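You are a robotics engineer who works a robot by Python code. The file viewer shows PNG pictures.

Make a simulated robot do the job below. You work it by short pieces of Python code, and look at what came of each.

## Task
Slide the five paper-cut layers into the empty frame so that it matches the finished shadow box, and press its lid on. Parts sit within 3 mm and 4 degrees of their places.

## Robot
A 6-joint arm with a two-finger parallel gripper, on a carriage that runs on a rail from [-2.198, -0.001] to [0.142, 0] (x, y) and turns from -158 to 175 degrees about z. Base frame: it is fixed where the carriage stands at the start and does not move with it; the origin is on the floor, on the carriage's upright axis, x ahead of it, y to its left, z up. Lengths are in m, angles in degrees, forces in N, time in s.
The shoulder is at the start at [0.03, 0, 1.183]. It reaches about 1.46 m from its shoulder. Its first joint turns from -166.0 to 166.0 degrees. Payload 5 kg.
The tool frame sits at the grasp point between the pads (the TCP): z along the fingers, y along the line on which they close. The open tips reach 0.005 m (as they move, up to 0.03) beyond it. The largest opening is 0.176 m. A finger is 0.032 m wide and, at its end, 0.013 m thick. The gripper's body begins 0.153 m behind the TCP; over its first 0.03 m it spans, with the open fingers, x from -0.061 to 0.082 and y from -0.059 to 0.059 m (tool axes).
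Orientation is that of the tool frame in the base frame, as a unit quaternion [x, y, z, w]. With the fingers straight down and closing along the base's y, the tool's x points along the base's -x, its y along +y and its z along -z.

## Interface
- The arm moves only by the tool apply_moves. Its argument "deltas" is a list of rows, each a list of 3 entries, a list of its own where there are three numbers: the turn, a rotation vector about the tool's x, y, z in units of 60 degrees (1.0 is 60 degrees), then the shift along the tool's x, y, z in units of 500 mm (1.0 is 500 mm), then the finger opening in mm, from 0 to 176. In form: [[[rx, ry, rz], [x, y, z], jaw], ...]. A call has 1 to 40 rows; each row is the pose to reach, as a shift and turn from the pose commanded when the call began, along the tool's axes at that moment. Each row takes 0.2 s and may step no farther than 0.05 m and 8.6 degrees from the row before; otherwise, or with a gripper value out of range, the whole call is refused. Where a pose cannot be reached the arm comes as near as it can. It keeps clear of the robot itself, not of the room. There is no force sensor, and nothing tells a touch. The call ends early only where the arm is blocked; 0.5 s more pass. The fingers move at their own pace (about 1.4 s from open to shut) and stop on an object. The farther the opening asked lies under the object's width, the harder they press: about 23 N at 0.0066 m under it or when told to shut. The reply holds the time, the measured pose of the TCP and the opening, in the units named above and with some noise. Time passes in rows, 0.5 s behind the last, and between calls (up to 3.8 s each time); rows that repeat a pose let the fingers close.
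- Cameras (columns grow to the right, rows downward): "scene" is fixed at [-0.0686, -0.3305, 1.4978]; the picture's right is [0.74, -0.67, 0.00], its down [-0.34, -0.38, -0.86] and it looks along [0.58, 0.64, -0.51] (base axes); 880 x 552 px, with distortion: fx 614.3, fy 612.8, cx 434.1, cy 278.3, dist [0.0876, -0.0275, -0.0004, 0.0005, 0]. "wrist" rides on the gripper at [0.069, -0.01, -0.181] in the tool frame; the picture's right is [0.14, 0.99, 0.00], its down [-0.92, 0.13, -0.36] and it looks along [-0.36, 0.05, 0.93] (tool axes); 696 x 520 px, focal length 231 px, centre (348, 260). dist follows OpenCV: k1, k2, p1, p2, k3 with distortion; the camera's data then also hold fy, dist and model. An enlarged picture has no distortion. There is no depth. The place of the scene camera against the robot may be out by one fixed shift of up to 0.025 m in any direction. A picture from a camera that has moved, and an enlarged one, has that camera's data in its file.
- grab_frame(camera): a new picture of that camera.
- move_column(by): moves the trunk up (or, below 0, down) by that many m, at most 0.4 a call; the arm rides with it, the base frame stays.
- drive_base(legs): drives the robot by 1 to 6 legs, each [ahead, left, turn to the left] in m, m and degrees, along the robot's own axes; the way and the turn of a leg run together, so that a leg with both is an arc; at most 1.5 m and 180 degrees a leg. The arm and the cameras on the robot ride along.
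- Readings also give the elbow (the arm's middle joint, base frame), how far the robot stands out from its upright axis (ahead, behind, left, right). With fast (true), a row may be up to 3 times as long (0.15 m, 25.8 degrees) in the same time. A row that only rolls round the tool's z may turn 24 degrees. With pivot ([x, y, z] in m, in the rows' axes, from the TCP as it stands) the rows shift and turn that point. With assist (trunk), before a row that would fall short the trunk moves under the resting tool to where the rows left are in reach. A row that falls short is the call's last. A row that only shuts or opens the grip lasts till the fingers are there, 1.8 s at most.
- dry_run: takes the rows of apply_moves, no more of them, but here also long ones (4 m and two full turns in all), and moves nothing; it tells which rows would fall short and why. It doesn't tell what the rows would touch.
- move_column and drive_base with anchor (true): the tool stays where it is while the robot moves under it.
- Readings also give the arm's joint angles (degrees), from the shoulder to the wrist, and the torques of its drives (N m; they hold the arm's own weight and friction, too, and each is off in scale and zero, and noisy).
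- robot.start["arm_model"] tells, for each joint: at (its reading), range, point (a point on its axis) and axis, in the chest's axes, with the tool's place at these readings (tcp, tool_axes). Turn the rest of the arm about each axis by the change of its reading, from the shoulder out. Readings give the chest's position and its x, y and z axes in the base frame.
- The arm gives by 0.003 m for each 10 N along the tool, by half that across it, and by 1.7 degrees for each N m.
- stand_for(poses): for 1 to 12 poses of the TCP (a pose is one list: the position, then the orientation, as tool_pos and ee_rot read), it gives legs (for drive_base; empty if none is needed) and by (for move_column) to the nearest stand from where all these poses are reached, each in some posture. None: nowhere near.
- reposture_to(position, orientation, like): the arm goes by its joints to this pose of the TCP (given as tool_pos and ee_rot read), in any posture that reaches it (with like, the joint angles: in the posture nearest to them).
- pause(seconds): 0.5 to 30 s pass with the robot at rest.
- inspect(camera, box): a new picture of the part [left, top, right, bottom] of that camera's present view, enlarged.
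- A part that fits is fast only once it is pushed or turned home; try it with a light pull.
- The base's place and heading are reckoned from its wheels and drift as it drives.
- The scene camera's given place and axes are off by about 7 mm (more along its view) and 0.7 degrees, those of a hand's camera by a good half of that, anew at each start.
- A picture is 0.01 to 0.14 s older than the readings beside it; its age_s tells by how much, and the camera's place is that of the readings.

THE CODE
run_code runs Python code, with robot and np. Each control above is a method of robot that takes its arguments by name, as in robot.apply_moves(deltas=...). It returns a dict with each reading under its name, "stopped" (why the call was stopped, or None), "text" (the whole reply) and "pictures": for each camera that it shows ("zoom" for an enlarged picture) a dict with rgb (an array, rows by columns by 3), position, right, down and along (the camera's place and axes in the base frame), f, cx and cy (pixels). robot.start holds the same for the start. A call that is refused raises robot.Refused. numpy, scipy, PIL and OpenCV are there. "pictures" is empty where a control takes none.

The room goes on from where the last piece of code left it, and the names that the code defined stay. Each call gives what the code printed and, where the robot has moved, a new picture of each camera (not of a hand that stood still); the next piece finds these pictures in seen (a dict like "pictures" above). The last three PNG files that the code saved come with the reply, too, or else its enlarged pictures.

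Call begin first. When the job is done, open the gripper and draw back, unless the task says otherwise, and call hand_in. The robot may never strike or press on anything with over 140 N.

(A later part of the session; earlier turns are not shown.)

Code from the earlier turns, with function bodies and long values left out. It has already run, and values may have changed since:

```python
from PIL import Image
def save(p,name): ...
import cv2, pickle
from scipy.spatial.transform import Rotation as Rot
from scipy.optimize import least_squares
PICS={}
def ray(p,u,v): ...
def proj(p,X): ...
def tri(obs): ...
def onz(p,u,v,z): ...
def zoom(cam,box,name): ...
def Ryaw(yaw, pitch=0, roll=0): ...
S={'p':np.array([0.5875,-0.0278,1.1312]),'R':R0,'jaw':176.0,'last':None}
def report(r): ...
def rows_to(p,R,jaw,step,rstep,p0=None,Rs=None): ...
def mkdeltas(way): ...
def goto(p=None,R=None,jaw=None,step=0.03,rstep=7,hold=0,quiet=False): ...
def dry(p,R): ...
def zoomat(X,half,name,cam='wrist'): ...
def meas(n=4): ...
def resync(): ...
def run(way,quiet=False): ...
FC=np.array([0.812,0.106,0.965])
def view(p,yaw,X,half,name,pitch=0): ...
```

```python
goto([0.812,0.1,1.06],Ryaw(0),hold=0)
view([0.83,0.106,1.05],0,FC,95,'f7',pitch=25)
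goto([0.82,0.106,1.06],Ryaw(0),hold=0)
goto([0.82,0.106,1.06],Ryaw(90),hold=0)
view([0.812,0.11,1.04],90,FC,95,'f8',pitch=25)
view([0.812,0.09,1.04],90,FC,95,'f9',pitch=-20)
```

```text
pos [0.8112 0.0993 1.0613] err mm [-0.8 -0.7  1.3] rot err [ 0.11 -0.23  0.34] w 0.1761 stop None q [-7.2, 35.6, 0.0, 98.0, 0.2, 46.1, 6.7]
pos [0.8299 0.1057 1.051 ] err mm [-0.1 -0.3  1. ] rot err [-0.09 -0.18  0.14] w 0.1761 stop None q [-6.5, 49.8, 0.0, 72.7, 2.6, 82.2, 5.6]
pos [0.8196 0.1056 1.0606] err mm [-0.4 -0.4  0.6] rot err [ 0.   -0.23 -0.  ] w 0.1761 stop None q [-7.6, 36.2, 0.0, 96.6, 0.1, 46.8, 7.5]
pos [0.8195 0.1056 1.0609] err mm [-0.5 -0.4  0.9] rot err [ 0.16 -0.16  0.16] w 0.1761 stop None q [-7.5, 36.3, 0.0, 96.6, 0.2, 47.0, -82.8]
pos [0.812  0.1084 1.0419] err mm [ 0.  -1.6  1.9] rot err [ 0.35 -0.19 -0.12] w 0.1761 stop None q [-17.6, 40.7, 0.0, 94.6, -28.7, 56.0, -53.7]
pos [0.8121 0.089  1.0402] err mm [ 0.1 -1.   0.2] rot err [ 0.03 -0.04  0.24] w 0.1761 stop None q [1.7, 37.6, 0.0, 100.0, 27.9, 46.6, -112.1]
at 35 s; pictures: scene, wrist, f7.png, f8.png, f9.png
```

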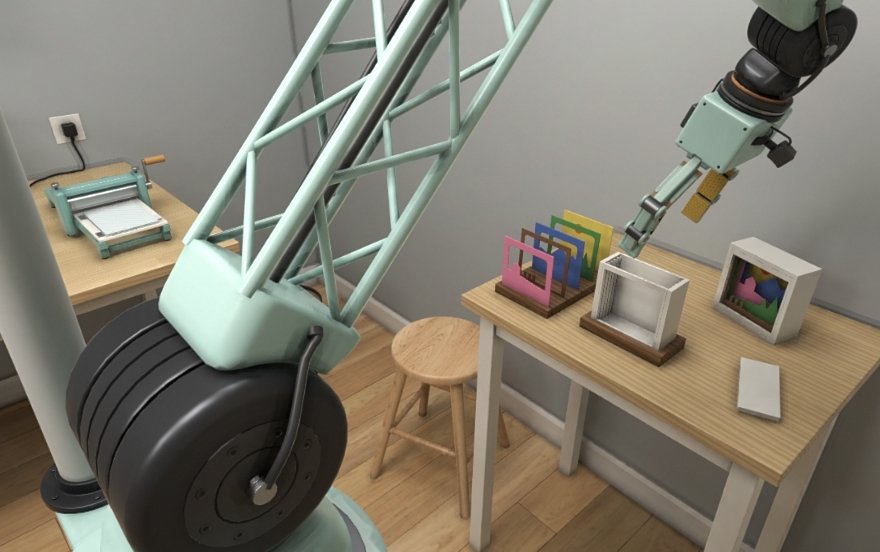

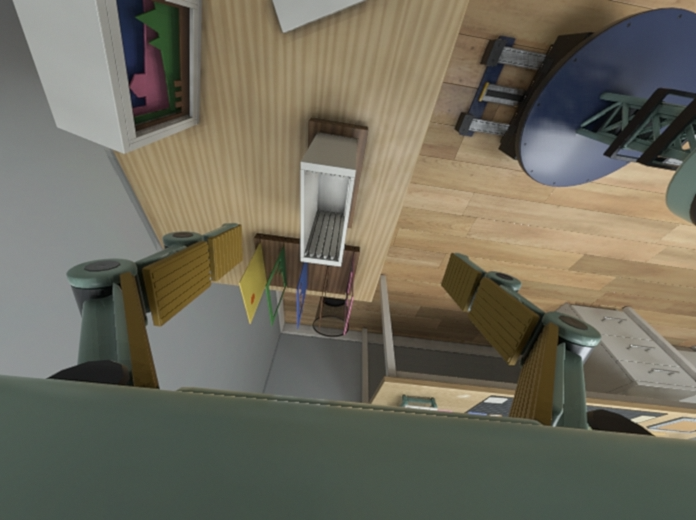

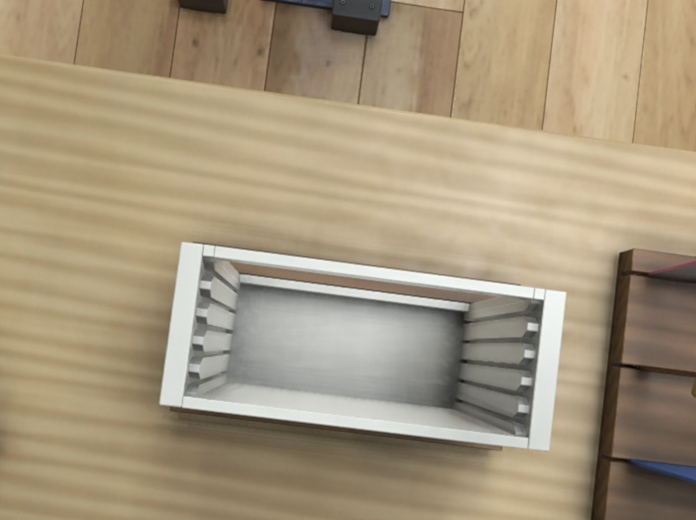

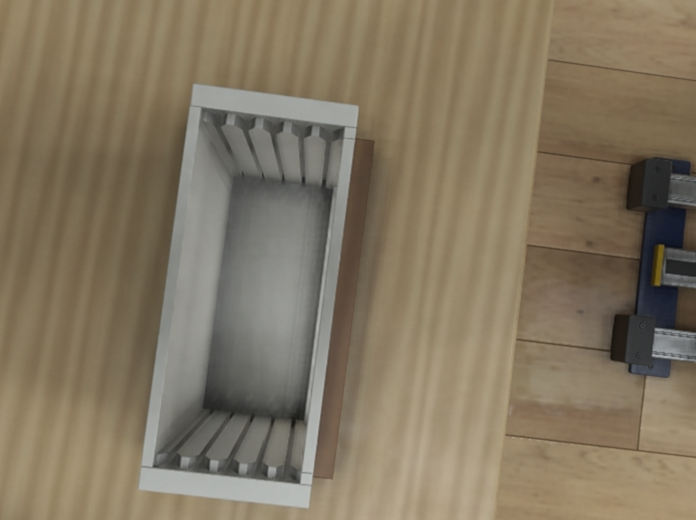

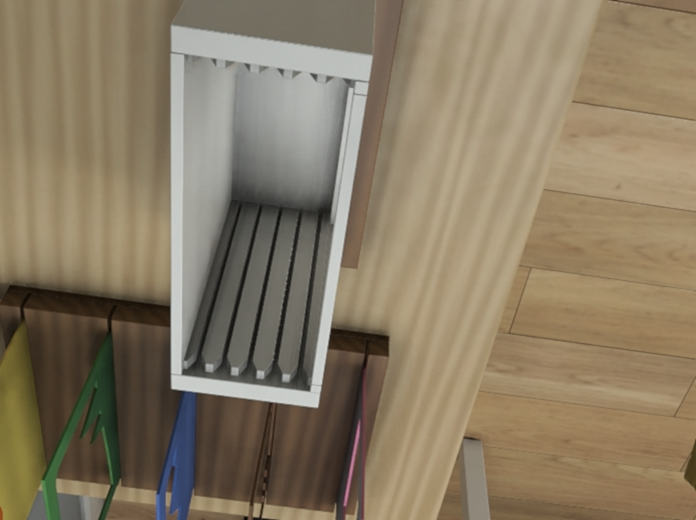

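```python
goto([0.812,0.1,1.06],Ryaw(90),hold=1)
OBS={'f0':dict(FR=(148,233),FL=(633,297),BR=(134,419),BL=(590,477)),
'f1':dict(FR=(140,225),FL=(640,298),BR=(127,435),BL=(591,497),bFR=(162,186),bFL=(583,249)),
'f2':dict(FR=(216,88),BR=(65,224),FL=(494,477),bFR=(259,73),bFL=(490,408)),
'f3':dict(BR=(179,36),FR=(366,65),BL=(151,461),FL=(307,481),bFR=(389,68),bFL=(336,422)),
'f4':dict(BR=(183,45),FR=(365,71),BL=(159,435),FL=(313,453),bFR=(395,21),bFL=(346,360)),
'f5':dict(FL=(553,87),BL=(643,240),FR=(218,356),BR=(318,479),bFL=(498,82),bFR=(215,314)),
'f6':dict(BL=(564,2),FR=(326,389),BR=(478,408),bFR=(301,324)),
'f7':dict(FR=(181,241),FL=(566,292),BR=(160,405),BL=(549,450)),
'f8':dict(BR=(194,84),FR=(358,105),BL=(138,489),FL=(309,508),bFR=(375,140),bFL=(333,479)),
'f9':dict(BR=(171,25),FR=(372,55),BL=(171,389),FL=(318,407),bFL=(357,268))}
def camR(p): return np.c_[p['right'],p['down'],p['along']]
# nominal mount
for n in OBS:
    p=PICS[n];mp,mR=p['meas']
    print(n,mR.inv().apply(p['position']-mp),np.degrees(Rot.from_matrix(mR.inv().as_matrix()@camR(p)).as_rotvec()))
```

```text
pos [0.8115 0.0993 1.0602] err mm [-0.5 -0.7  0.2] rot err [ 0.   -0.32  0.  ] w 0.1761 stop None q [-7.2, 35.6, 0.0, 98.0, 0.1, 46.1, -82.9]
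f0 [ 0.0678 -0.01   -0.1808] [-17.4641 -15.0072  80.962 ]
f1 [ 0.0686 -0.0103 -0.1816] [-17.5773 -15.1603  80.9806]
f2 [ 0.0682 -0.0089 -0.1812] [-17.4056 -15.3396  81.0709]
f3 [ 0.0689 -0.0105 -0.182 ] [-17.4817 -15.1435  81.0124]
f4 [ 0.0683 -0.0097 -0.1811] [-17.4423 -15.0416  80.9589]
f5 [ 0.0692 -0.0121 -0.1821] [-17.5373 -15.3149  81.028 ]
f6 [ 0.0688 -0.0093 -0.1807] [-17.4792 -15.1527  81.0858]
f7 [ 0.0695 -0.0099 -0.1818] [-17.4869 -15.2432  81.2794]
f8 [ 0.0662 -0.0096 -0.1807] [-17.4806 -15.1645  80.9544]
f9 [ 0.0671 -0.0096 -0.1816] [-17.3748 -15.1319  81.0087]
at 36 s; pictures: scene, wrist
```

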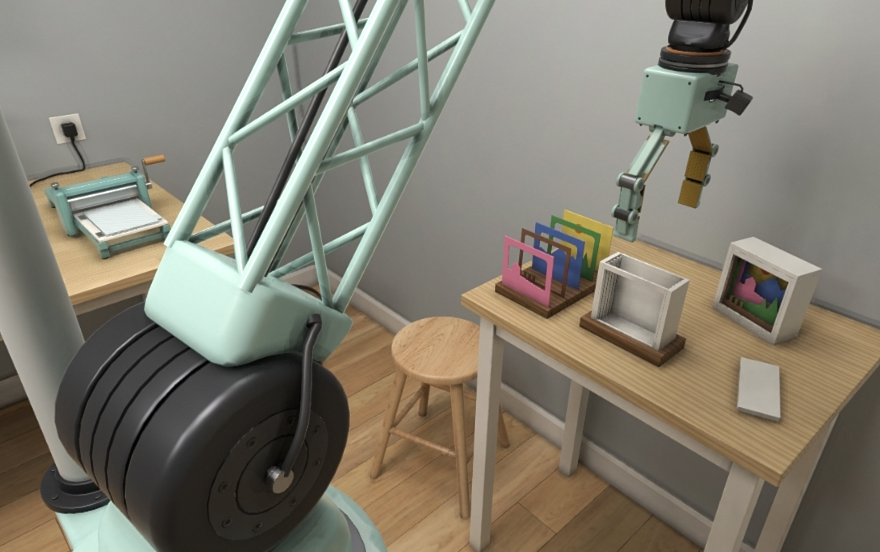

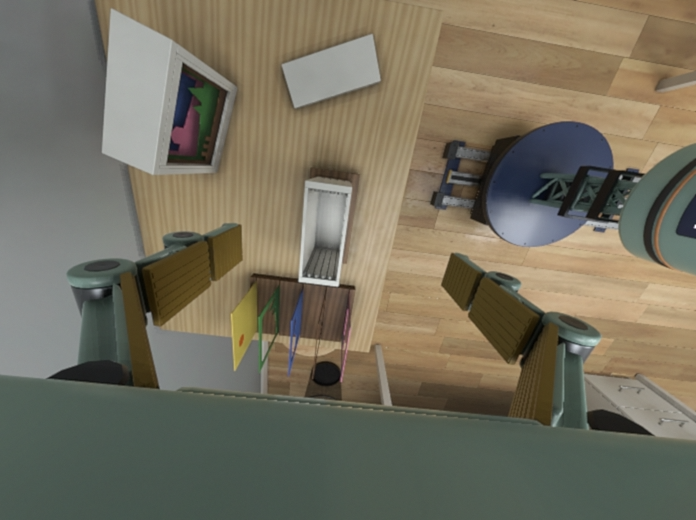

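```python
NOMt=np.mean([PICS[n]['meas'][1].inv().apply(PICS[n]['position']-PICS[n]['meas'][0]) for n in OBS],0)
NOMR=Rot.from_matrix([PICS[n]['meas'][1].inv().as_matrix()@camR(PICS[n]) for n in OBS]).mean()
print(NOMt)
def toolpose(p):
    Rc=Rot.from_matrix(camR(p));Rt=Rc*NOMR.inv();return p['position']-Rt.apply(NOMt),Rt
def mkcam(p,tp,tR,cal):
    q=dict(p);Rc=(tR*Rot.from_rotvec(cal[3:6])*NOMR).as_matrix()
    q['position']=tp+tR.apply(NOMt+cal[:3]);q['right'],q['down'],q['along']=Rc.T
    return q
def framepts(x):
    cx,cy,z,yaw,D,W,bx,bw,bz=x
    R=Rot.from_euler('z',yaw)
    P=dict(FR=[-D/2,-W/2,0],FL=[-D/2,W/2,0],BR=[D/2,-W/2,0],BL=[D/2,W/2,0],bFR=[-bx,-bw,-bz],bFL=[-bx,bw,-bz])
    return {k:R.apply(v)+[cx,cy,z] for k,v in P.items()}
for src in ['pic','meas','cmd']:
    def res(x):
        P=framepts(x[6:]);out=[]
        for n,o in OBS.items():
            p=PICS[n]
            tp,tR=toolpose(p) if src=='pic' else p[src]
            if src=='cmd' and n in('f0','f1','f2','f3'):
                tR=Rot.from_rotvec(np.radians([-0.24,-0.31,-0.02]))*tR;tp=tp+np.array([-0.0005,0.0002,-0.0014])
            c=mkcam(p,tp,tR,x[:6])
            for k,uv in o.items(): out+=list(proj(c,P[k])[0]-uv)
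        return np.array(out)
    s=least_squares(res,np.r_[np.zeros(6),0.812,0.106,0.965,0,0.055,0.135,0.04,0.08,0.12],x_scale=0.01)
    print(src,'rms',np.sqrt(np.mean(s.fun**2)),'cal mm',s.x[:3]*1000,np.degrees(s.x[3:6]),'frame',s.x[6:],np.degrees(s.x[9]))
    if src=='pic': sol=s; print(np.round(s.fun,1))
```

```text
[ 0.0682 -0.01   -0.1814]
pic rms 1.5878356510247627 cal mm [ 0.1904  1.3915 -0.1655] [-0.0985 -0.2013  0.0981] frame [0.841  0.1203 0.9448 0.0015 0.0572 0.1384 0.0418 0.0831 0.1236] 0.08651513453527118
[-0.3 -0.7 -0.9 -0.3 -0.9  0.2 -1.2 -0.8 -1.9  0.2 -1.2 -0.  -2.1  0.4 -2.3  0.8 -2.4  1.1 -1.5  0.2  1.5 -1.6  0.8 -1.9  2.7 -1.7  0.5  0.4  2.6
 -1.3  0.   1.8 -1.1  1.8  0.7  0.8 -0.4  1.3 -0.3  1.9 -0.5  1.9 -1.2  0.5 -0.9  0.8 -1.1  1.1 -1.6  1.7 -0.5 -0.2 -1.5  0.4  2.4 -2.5  2.6 -1.1
  2.6 -1.2  2.1 -0.6  1.  -1.   2.6 -1.4 -2.8  2.2 -2.   2.1 -2.3  1.9 -1.7  2.3  4.1  4.   1.7  1.4  3.4  1.2  2.   1.6 -0.5 -3.1  0.6 -1.9  0.4
 -2.3 -0.3 -2.4 -0.2 -0.3  0.4 -1.  -0.1 -1.2 -0.1 -0.6  0.9 -1.3 -0.2 -0.4  0.3 -1.5]
meas rms 1.3762900558470246 cal mm [ 0.5359  0.5527 -0.8875] [-0.1424 -0.2889 -0.3468] frame [0.8413 0.1203 0.9454 0.0083 0.0571 0.1386 0.0419 0.0826 0.1209] 0.4777310671534957
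cmd rms 1.180342672377824 cal mm [ 0.8119  0.8051 -0.47  ] [-0.1475 -0.2626 -0.2324] frame [0.841  0.1203 0.9457 0.0062 0.0569 0.138  0.0419 0.0825 0.1214] 0.35761123023778185
at 36 s; pictures: none, as the robot has not moved
```

```python
CAL=s.x[:6].copy();FX=s.x[6:].copy()
for n in ('f0','f1','f2','f3'):
    tp,tR=PICS[n]['cmd'];PICS[n]['cmd']=(tp+np.array([-0.0005,0.0002,-0.0014]),Rot.from_rotvec(np.radians([-0.24,-0.31,-0.02]))*tR)
def C(n):
    p=PICS[n] if isinstance(n,str) else n
    return mkcam(p,*p['cmd'],CAL)
FO=FX[:3].copy();FRot=Rot.from_euler('z',FX[3])
def F2W(v): return FRot.apply(v)+FO
def W2F(v): return FRot.inv().apply(np.array(v)-FO)
def ortho(c,O,eu,ev,ur,vr,ppm=8,grid=5,lab=True):
    us=np.arange(ur[0],ur[1],1/ppm);vs=np.arange(vr[0],vr[1],1/ppm)
    U,V=np.meshgrid(us,vs);X=O+U.reshape(-1,1)*1e-3*np.array(eu)+V.reshape(-1,1)*1e-3*np.array(ev)
    uv=proj(c,X).reshape(*U.shape,2).astype(np.float32)
    im=cv2.remap(c['rgb'],uv[...,0],uv[...,1],cv2.INTER_CUBIC).copy()
    for g in np.arange(np.ceil(ur[0]/grid)*grid,ur[1],grid):
        x=int(round((g-ur[0])*ppm));cv2.line(im,(x,0),(x,8),(255,0,0),1)
        if g%(2*grid)==0: cv2.putText(im,'%d'%g,(x-8,20),0,0.4,(255,0,0),1)
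    for g in np.arange(np.ceil(vr[0]/grid)*grid,vr[1],grid):
        y=int(round((g-vr[0])*ppm));cv2.line(im,(0,y),(8,y),(255,0,0),1)
        if g%(2*grid)==0: cv2.putText(im,'%d'%g,(10,y+4),0,0.4,(255,0,0),1)
    return im
ex=FRot.apply([1,0,0]);ey=FRot.apply([0,1,0]);ez=np.array([0,0,1.])
ims=[]
for n in ['f1','f3','f8','f7']:
    a=ortho(C(n),FO,ex,ey,(-35,35),(45,75),ppm=10);b=ortho(C(n),FO,ex,ey,(-35,35),(-75,-45),ppm=10);ims.append(np.hstack([a,b]))
Image.fromarray(np.vstack(ims)).save('o1.png')
# rib faces
ims=[ortho(C('f9'),F2W([0,0.0575,0]),ex,-ez,(-35,35),(-5,125),ppm=8),ortho(C('f4'),F2W([0,0.0575,0]),ex,-ez,(-35,35),(-5,125),ppm=8)]
Image.fromarray(np.hstack(ims)).save('o2.png')
```

```text
at 36 s; pictures: o1.png, o2.png
```

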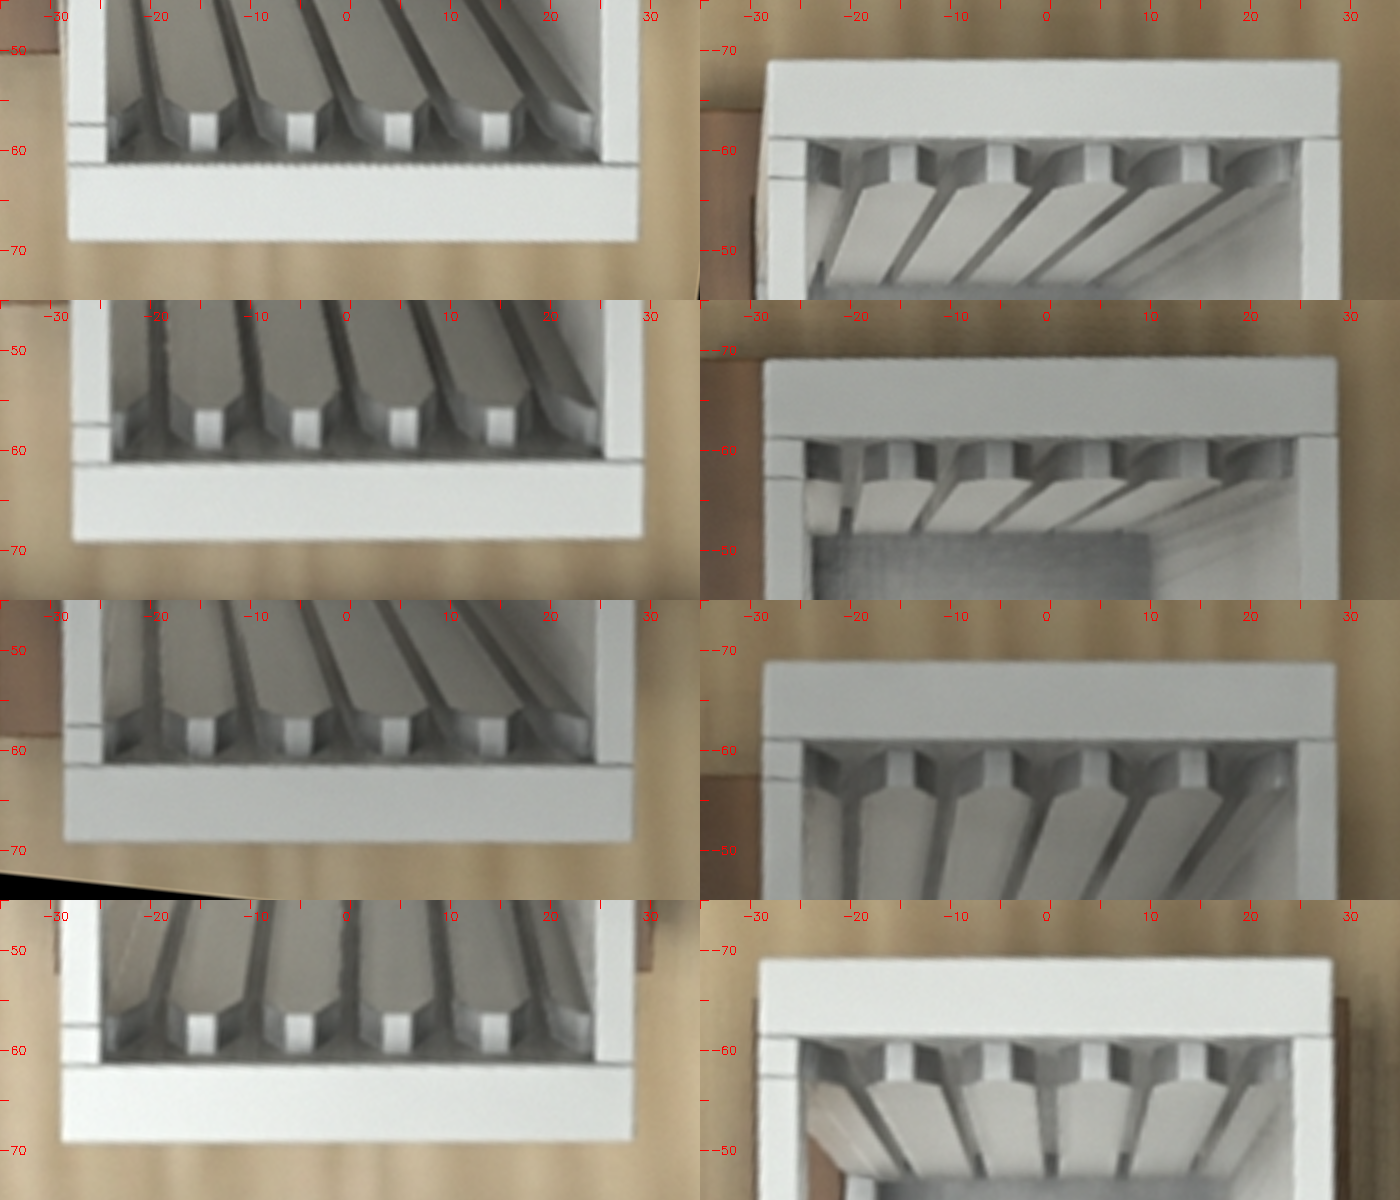

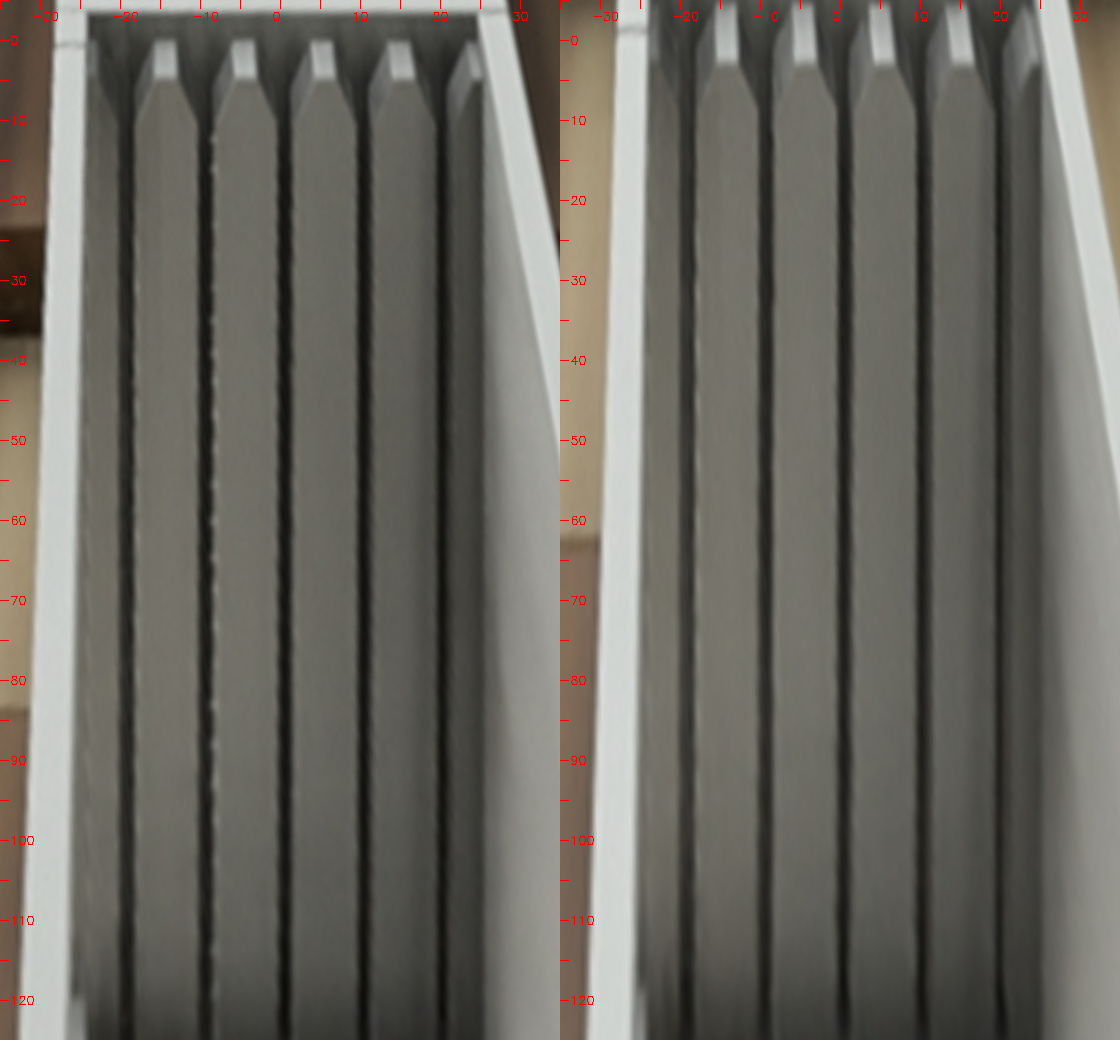

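```python
RC=np.array([0.875,0.32,0.92])
view([0.875,0.36,1.03],90,RC,125,'r1')
view([0.875,0.30,1.03],90,RC,115,'r2')
view([0.82,0.32,1.03],0,RC,105,'r3')
```

```text
pos [0.8766 0.3599 1.0295] err mm [ 1.6 -0.1 -0.5] rot err [-0.08 -0.24  0.16] w 0.1755 stop None q [-23.1, 47.0, 0.0, 77.6, -0.2, 55.2, -66.8]
pos [0.8765 0.2994 1.0295] err mm [ 1.5 -0.6 -0.5] rot err [ 0.08 -0.41  0.16] w 0.1759 stop None q [-19.5, 45.1, 0.0, 81.8, 0.0, 52.8, -70.5]
pos [0.8206 0.3206 1.0304] err mm [0.6 0.6 0.4] rot err [-0.11 -0.57  0.11] w 0.1759 stop None q [-22.1, 41.7, 0.0, 89.3, -0.2, 48.6, 22.1]
at 43 s; pictures: scene, wrist, r1.png, r2.png, r3.png
```

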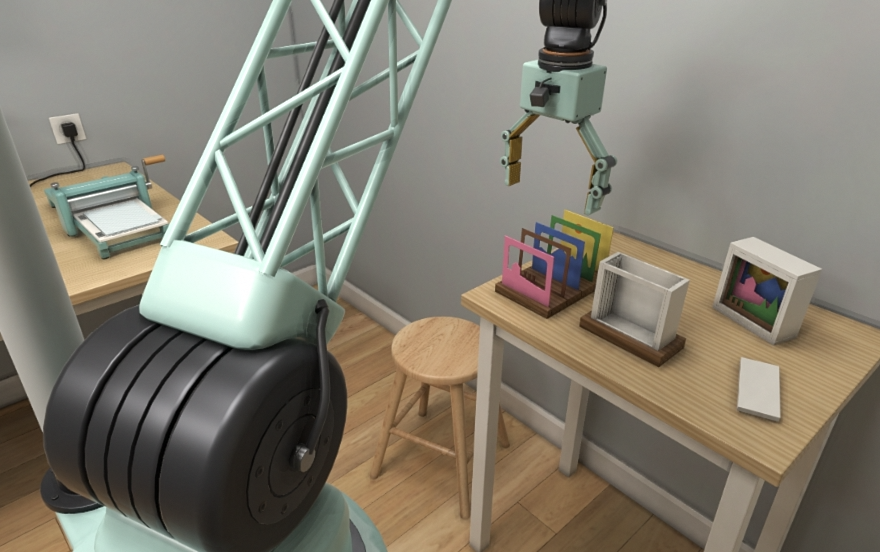

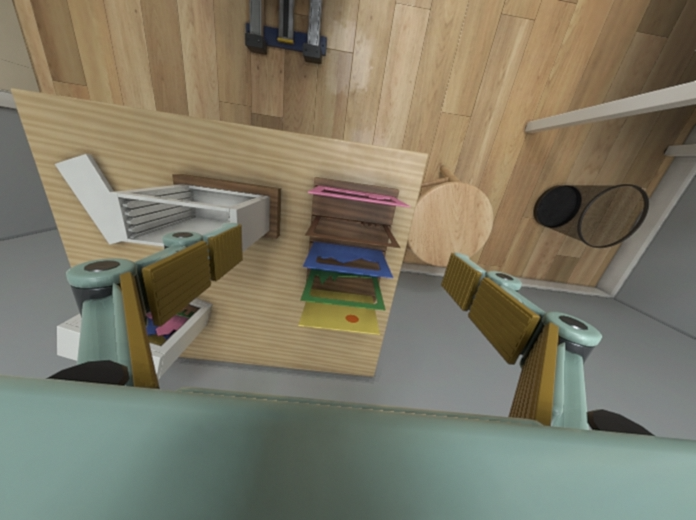

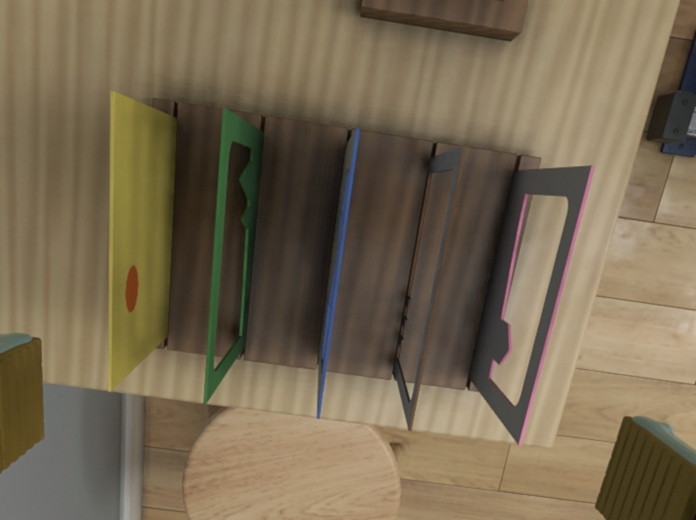

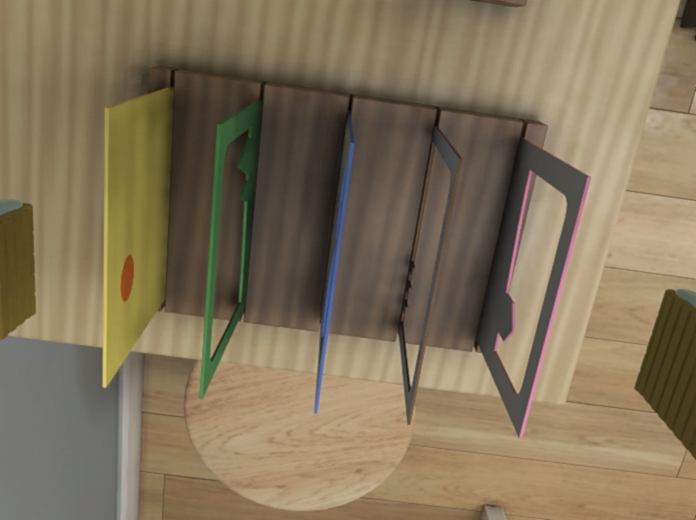

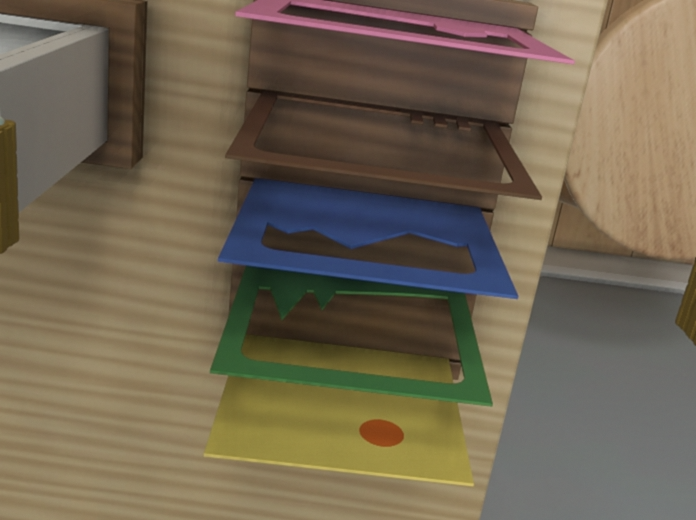

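```python
LO={'yellow':dict(R=[('r1',112,91),('r2',107,108),('r3',205,456)],L=[('r1',110,391),('r2',104,387),('r3',474,485)]),
'green':dict(R=[('r1',224,107),('r2',218,125),('r3',211,373)],L=[('r1',205,404),('r2',201,399),('r3',492,404)]),
'blue':dict(R=[('r1',359,129),('r2',353,141),('r3',220,260)],L=[('r1',319,419),('r2',316,413),('r3',518,296)]),
'brown':dict(R=[('r1',463,149),('r2',460,159),('r3',225,156)],L=[('r1',411,431),('r2',409,424),('r3',542,197)]),
'pink':dict(R=[('r1',593,166),('r2',588,177),('r3',236,14)],L=[('r1',521,444),('r2',521,437),('r3',574,61)])}
LP={}
for k,o in LO.items():
    a,ea=tri([(C(n),u,v) for n,u,v in o['R']]);b,eb=tri([(C(n),u,v) for n,u,v in o['L']])
    LP[k]=(a,b);d=b-a
    print(k,a,b,np.array(ea),np.array(eb),'mid',(a+b)/2,'w',round(np.linalg.norm(d)*1000,1),'yaw',round(np.degrees(np.arctan2(-d[0],d[1])),2))
# slot ends of the rack top
for k,o in {'y':[('r1',176,102),('r2',173,71)],'g':[('r1',264,115),('r2',263,83),],'b':[('r1',351,129),('r2',351,95),('r3',241,178)],'br':[('r1',436,142),('r2',438,108),('r3',248,90)],'p':[('r1',519,155),('r2',525,121)],
 'brL':[('r1',394,379),('r2',398,341),('r3',511,124)],'bL':[('r1',319,369),('r2',322,332),('r3',493,211)]}.items():
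    print(k,tri([(C(n),u,v) for n,u,v in o]))
```

```text
yellow [0.9752 0.2702 0.9291] [0.9743 0.3932 0.9292] [0.1 0.2 0.1] [0.4 0.6 0.9] mid [0.9747 0.3317 0.9291] w 123.0 yaw 0.41
green [0.9314 0.27   0.9301] [0.9304 0.3928 0.9297] [0.5 0.6 0.3] [0.7 0.6 1.2] mid [0.9309 0.3314 0.9299] w 122.8 yaw 0.49
blue [0.8782 0.2696 0.9297] [0.8774 0.3925 0.9303] [0.5 0.5 0.5] [0.6 0.6 1. ] mid [0.8778 0.331  0.93  ] w 122.9 yaw 0.36
brown [0.8352 0.2699 0.9304] [0.8341 0.3922 0.9307] [1.  0.  1.1] [0.7 0.5 0.7] mid [0.8346 0.331  0.9306] w 122.3 yaw 0.5
pink [0.7826 0.2694 0.9314] [0.7815 0.3914 0.9313] [0.4 0.4 0.4] [0.4 0.4 0.3] mid [0.7821 0.3304 0.9314] w 122.1 yaw 0.5
y (array([0.9774, 0.262 , 0.8137]), [np.float64(0.1), np.float64(0.1)])
g (array([0.9288, 0.2613, 0.812 ]), [np.float64(0.2), np.float64(0.2)])
b (array([0.8802, 0.2611, 0.8151]), [np.float64(0.9), np.float64(0.7), np.float64(0.3)])
br (array([0.8321, 0.2609, 0.8162]), [np.float64(0.9), np.float64(0.8), np.float64(0.2)])
p (array([0.7821, 0.2608, 0.8098]), [np.float64(0.2), np.float64(0.2)])
brL (array([0.8308, 0.4001, 0.8168]), [np.float64(0.6), np.float64(0.7), np.float64(1.1)])
bL (array([0.8787, 0.3997, 0.8194]), [np.float64(0.5), np.float64(0.4), np.float64(0.9)])
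at 43 s; pictures: none, as the robot has not moved
```

```python
FP=framepts(FX)
SO=[('sb',FP['FL'],(288,104)),('sb',FP['BL'],(361,66)),('sb',FP['FR'],(564,220)),('sb',FP['BR'],(631,177)),('sb',FP['bFL'],(214,320)),('sb',FP['bFR'],(521,476)),
('sa',LP['yellow'][1],(459,77)),('sa',LP['yellow'][0],(647,147)),('sa',LP['green'][1],(410,98)),('sa',LP['green'][0],(599,171)),('sa',LP['blue'][1],(348,125)),('sa',LP['blue'][0],(538,202)),
('sa',LP['brown'][1],(295,149)),('sa',LP['brown'][0],(486,229)),('sa',LP['pink'][1],(228,178)),('sa',LP['pink'][0],(419,262))]
def mksc(p,x):
    q=dict(p);R=Rot.from_rotvec(x[3:6]);q['position']=p['position']+x[:3]
    for k in('right','down','along'): q[k]=R.apply(p[k])
    return q
def res(x): return np.r_[np.concatenate([proj(mksc(PICS[n],x),X)[0]-uv for n,X,uv in SO]),x[:3]/0.02,x[3:]/0.012]
ss=least_squares(res,np.zeros(6),x_scale=0.01);SC=ss.x;print(SC,np.round(ss.fun,1))
def CS(n): return mksc(PICS[n] if isinstance(n,str) else n,SC)
def szoom(X,half,name):
    p=mksc(robot.start['pictures']['scene'],SC);u,v=proj(p,X)[0];hh=half*552/880
    return zoom('scene',[u-half,v-hh,u+half,v+hh],name)
goto([0.841,0.12,1.03],Ryaw(90.4),jaw=16,hold=1)
goto([0.841,0.12,1.0],Ryaw(90.4),jaw=16,hold=3)
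szoom([0.841,0.12,0.98],73,'s1')
zoomat(S['p']+[0,0,-0.0],58,'g1')
```

```text
[ 0.0088 -0.0027 -0.0051 -0.008   0.0026  0.0087] [ 2.5 -1.1 -0.3 -2.5 -0.4  1.8  0.2 -1.5  1.7 -1.5 -0.1 -0.4  0.4 -1.1  0.4  2.1  0.2 -0.6 -0.1  1.4 -0.1 -0.5 -0.9  3.  -0.2 -1.2 -2.   1.4  0.
 -0.6 -1.5  1.3  0.4 -0.1 -0.3 -0.7  0.2  0.7]
pos [0.8413 0.1203 1.0298] err mm [ 0.3  0.3 -0.2] rot err [ 0.16 -0.16  0.41] w 0.0158 stop None q [-8.3, 39.5, 0.0, 94.2, 0.3, 46.1, -82.6]
pos [0.8406 0.1204 1.0002] err mm [-0.4  0.4  0.2] rot err [ 0.08 -0.24  0.09] w 0.0158 stop None q [-8.4, 41.1, 0.0, 95.2, 0.2, 43.5, -82.2]
at 46 s; pictures: scene, wrist, s1.png, g1.png
```

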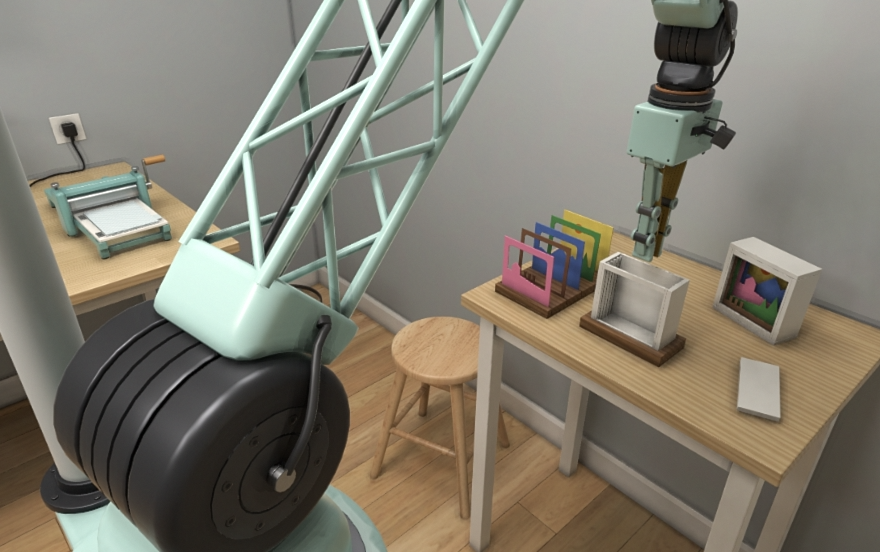

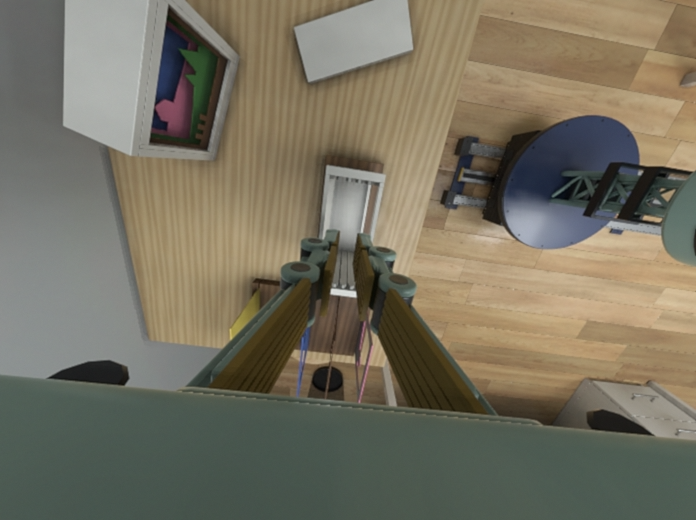

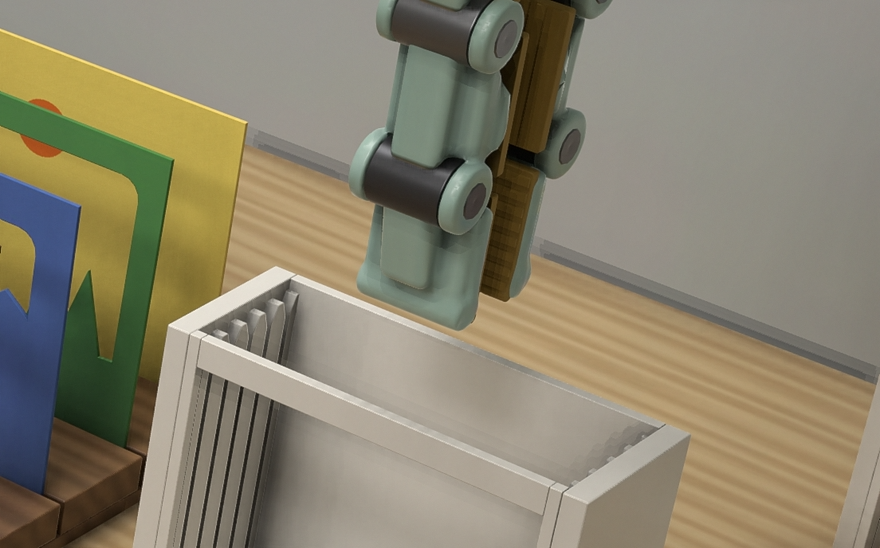

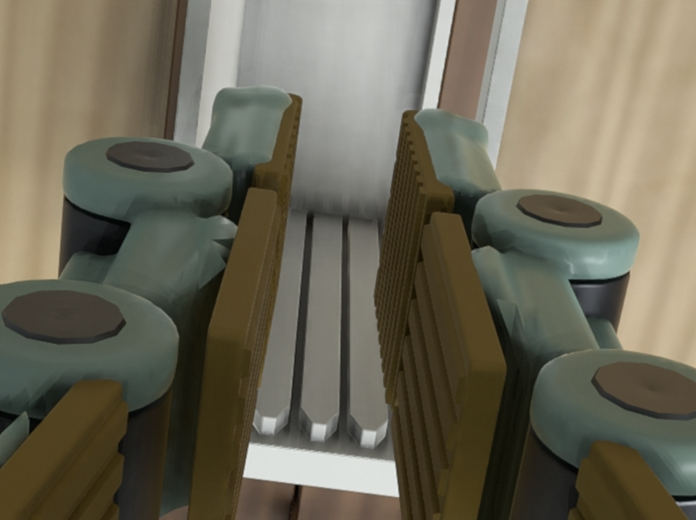

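```python
X,e=tri([(CS('s1'),503,301),(C('g1'),300,95)]);print(X,e,S['R'].inv().apply(X-S['p']))
X,e=tri([(CS('s1'),474,324),(C('g1'),420,110)]);print(X,e,S['R'].inv().apply(X-S['p']))
def W2T(X,pose=None):
    p,R=pose or (S['p'],S['R']);return R.inv().apply(np.array(X)-p)
def T2W(X,pose=None):
    p,R=pose or (S['p'],S['R']);return R.apply(np.array(X))+p
c=C('g1')
for uv in[(301,96),(405,111)]:
    o,d=ray(c,*uv);o=W2T(o);d=S['R'].inv().apply(d)
    print([ (o+d*(z-o[2])/d[2])*1000 for z in (0.02,0.025,0.03)])
for k in ['FL','BL','FR','BR']: print(k,proj(CS('s1'),FP[k]))
```

```text
[0.8494 0.1047 0.9744] [np.float64(0.7), np.float64(0.7)] [ 0.0153 -0.0083  0.0256]
[0.831  0.1037 0.9744] [np.float64(0.0), np.float64(0.0)] [0.0163 0.0101 0.0256]
[array([17.3193, -8.3416, 20.    ]), array([16.0376, -8.321 , 25.    ]), array([14.7558, -8.3005, 30.    ])]
[array([17.2498,  7.375 , 20.    ]), array([15.9663,  7.7849, 25.    ]), array([14.6828,  8.1948, 30.    ])]
FL [[172.0082 323.1817]]
BL [[278.8551 263.3631]]
FR [[587.5724 504.1088]]
BR [[690.3593 433.746 ]]
at 46 s; pictures: none, as the robot has not moved
```

```python
TIP=0.0255
goto([0.841,0.12,1.02],quiet=True)
goto([0.9765,0.3315,1.01],Ryaw(90.45),jaw=16,quiet=True)
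goto([0.9760,0.3315,0.930+TIP+0.006],step=0.015,hold=2)
zoomat([0.975,0.30,0.93],58,'g2')
szoom([0.975,0.33,0.93],73,'s2')
```

```text
pos [0.9769 0.3303 0.9617] err mm [ 0.9 -1.2  0.2] rot err [ 0.08 -0.08  0.04] w 0.0158 stop None q [-19.2, 57.7, 0.0, 62.5, 0.1, 59.7, -71.3]
at 51 s; pictures: scene, wrist, g2.png, s2.png
```

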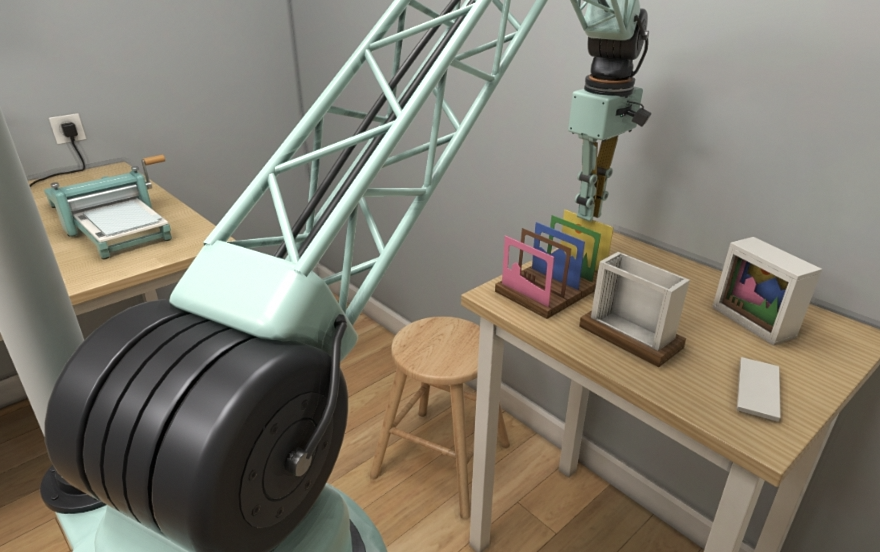

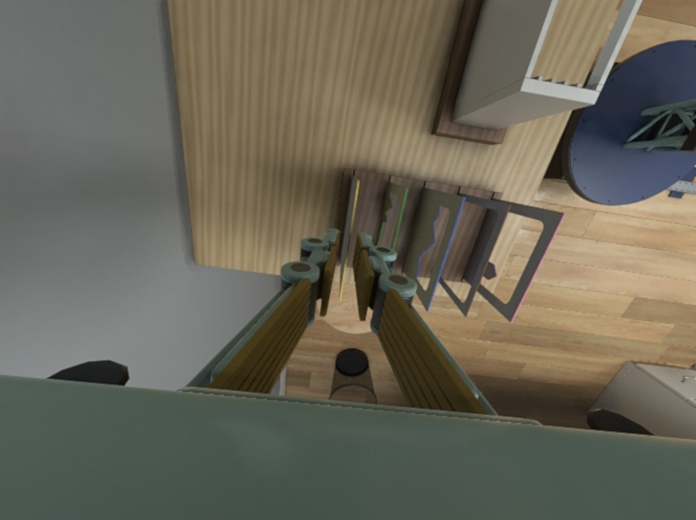

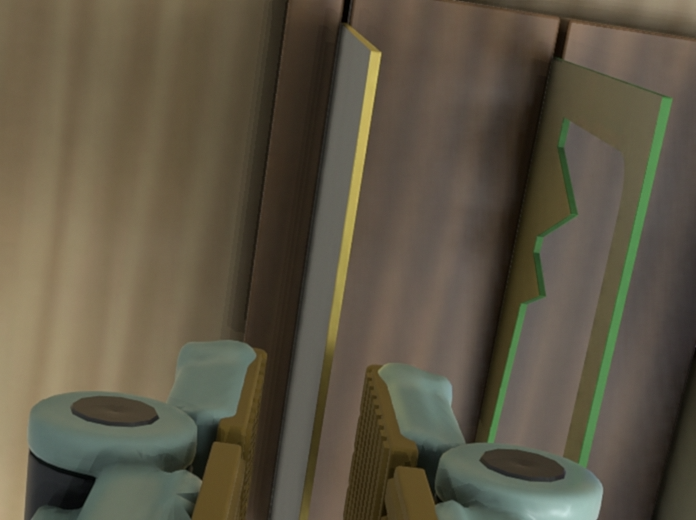

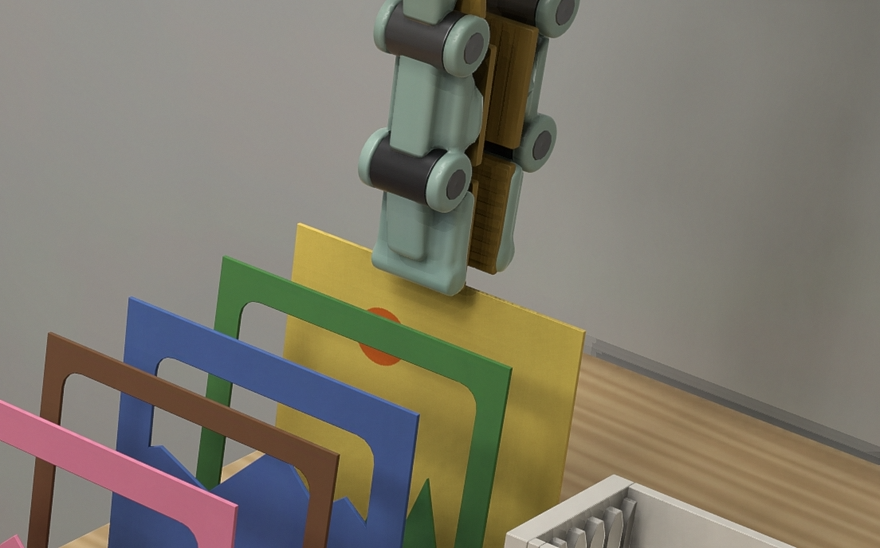

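```python
print(tri([(C('g2'),375,51),(CS('s2'),585,330)]), onz(C('g2'),370,51,0.9303),onz(C('g2'),381,52,0.9303))
zoomat([0.975,0.39,0.93],58,'g3')
O=np.array([0.975,0.3315,0.9303])
a=ortho(C('g2'),O,ex,ey,(-15,15),(-75,-45),ppm=20);b=ortho(C('g3'),O,ex,ey,(-15,15),(45,75),ppm=20)
Image.fromarray(np.hstack([a,b])).save('o1.png')
```

```text
(array([0.9747, 0.2703, 0.9304]), [np.float64(0.0), np.float64(0.0)]) [0.9755 0.2704 0.9303] [0.9739 0.2703 0.9303]
at 51 s; pictures: g3.png, o1.png
```

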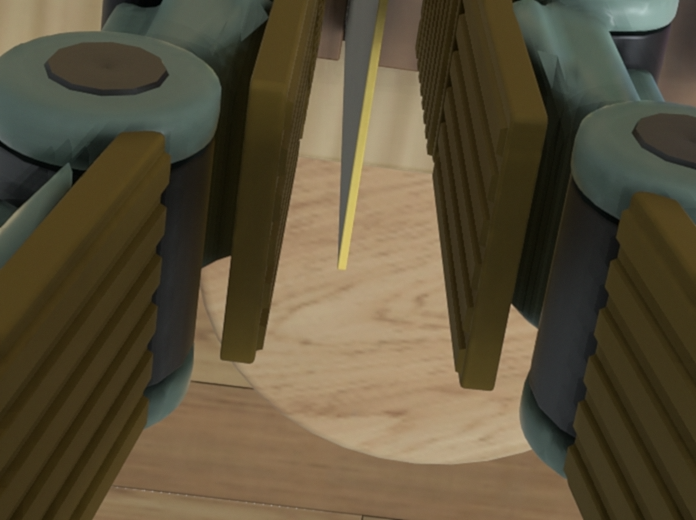

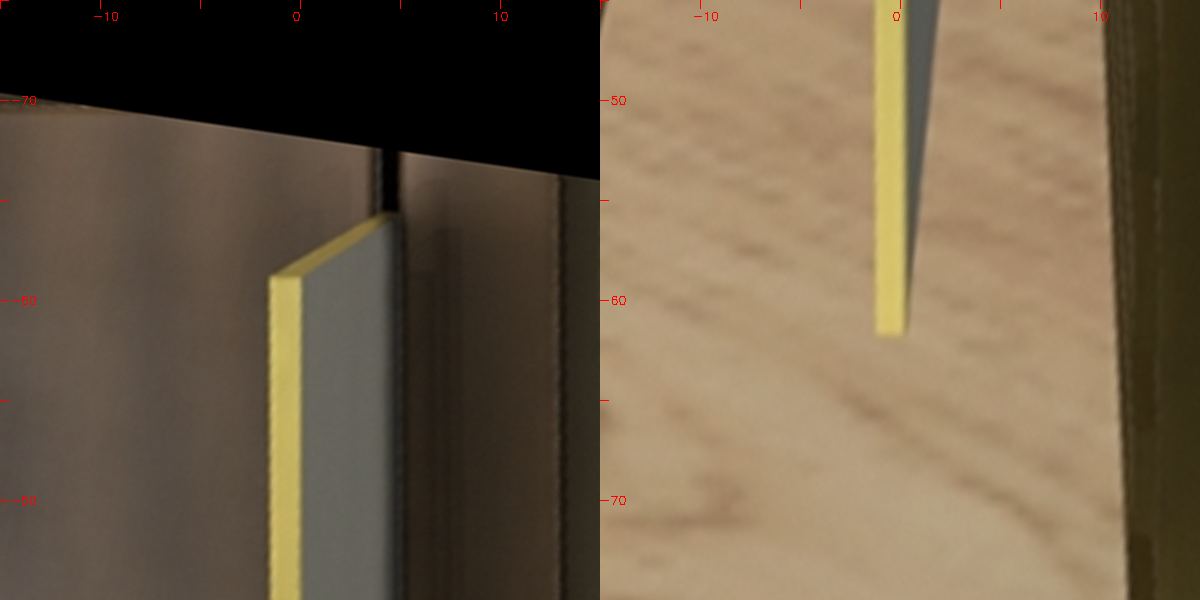

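```python
goto([0.9760,0.3315,0.9305+TIP-0.013],step=0.007,hold=1)
goto(jaw=0,hold=2)
zoomat([0.975,0.30,0.93],58,'g4')
szoom([0.975,0.33,0.91],73,'s3')
print(S['last']['joint torques'])
```

```text
pos [0.978  0.3321 0.9436] err mm [2.  0.6 0.6] rot err [ 0.08 -0.08  0.04] w 0.0158 stop None q [-19.2, 58.5, 0.0, 62.9, 0.1, 58.4, -71.3]
pos [0.978  0.3321 0.9438] err mm [2.  0.6 0.8] rot err [ 0.08 -0.08 -0.13] w 0.002 stop None q [-19.2, 58.5, 0.0, 62.9, 0.1, 58.4, -71.2]
[0.17, -83.65, -0.2, -21.81, -0.11, -0.41, 0.26]
at 53 s; pictures: scene, wrist, g4.png, s3.png
```

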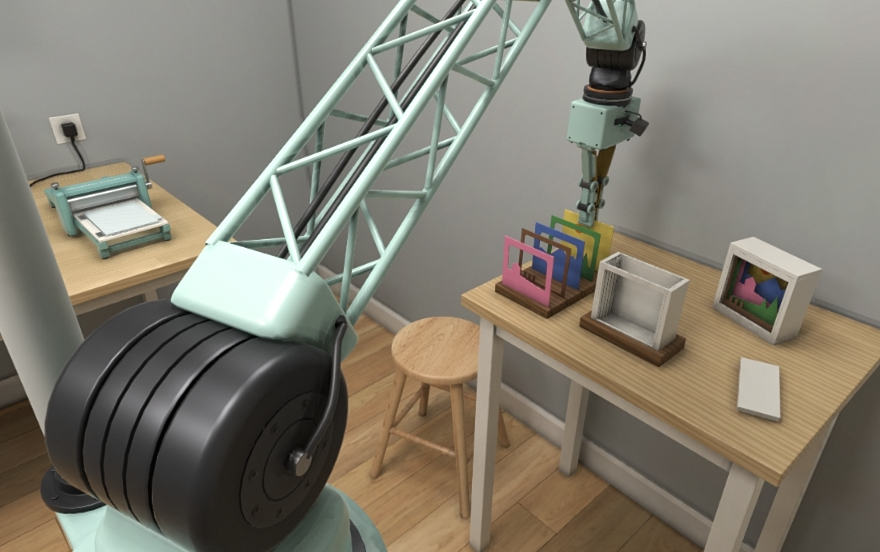

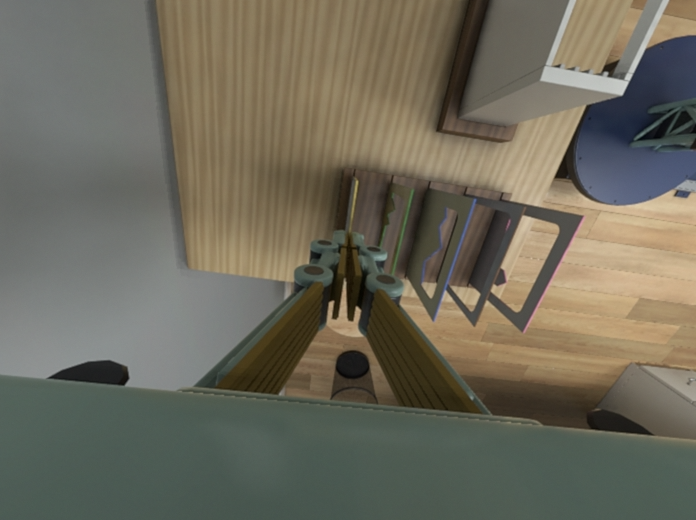

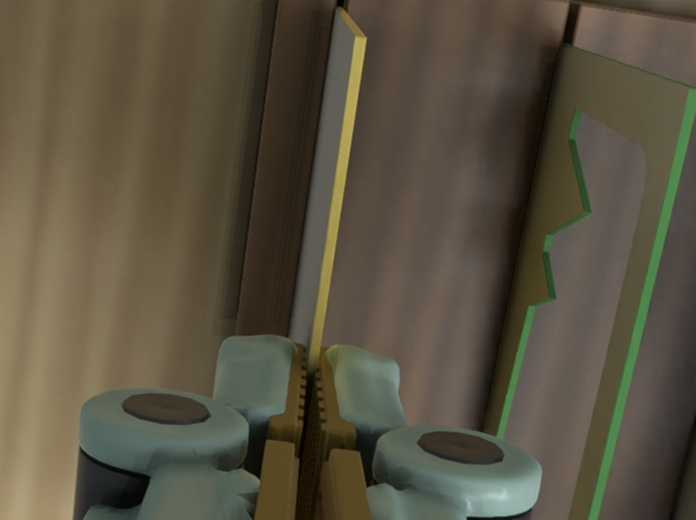

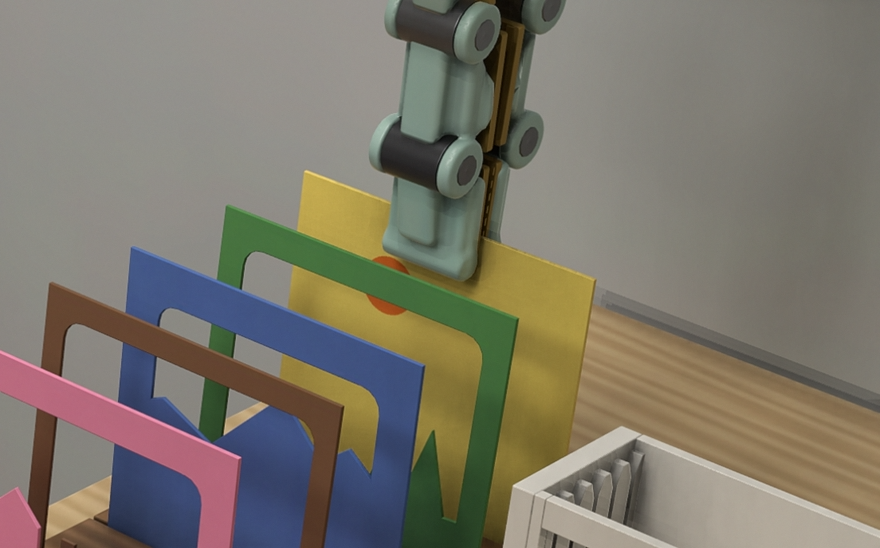

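```python
goto(S['p']+[0,0,0.025],step=0.005)
goto([0.976,0.3315,1.11],step=0.02,hold=2)
zoomat(T2W([0.05,0,0.08]),58,'g5')
szoom(T2W([0,0,0.07]),80,'s4')
```

```text
pos [0.9764 0.3313 0.9681] err mm [ 0.4 -0.2  0.1] rot err [ 0.16 -0.16  0.04] w 0.0013 stop None q [-19.2, 57.3, 0.0, 62.4, 0.1, 60.1, -71.3]
pos [0.9762 0.3306 1.1124] err mm [ 0.2 -0.9  2.4] rot err [ 0.16 -0.16  0.04] w 0.0013 stop None q [-19.3, 52.0, 0.0, 55.9, 0.1, 71.8, -71.3]
at 56 s; pictures: scene, wrist, g5.png, s4.png
```

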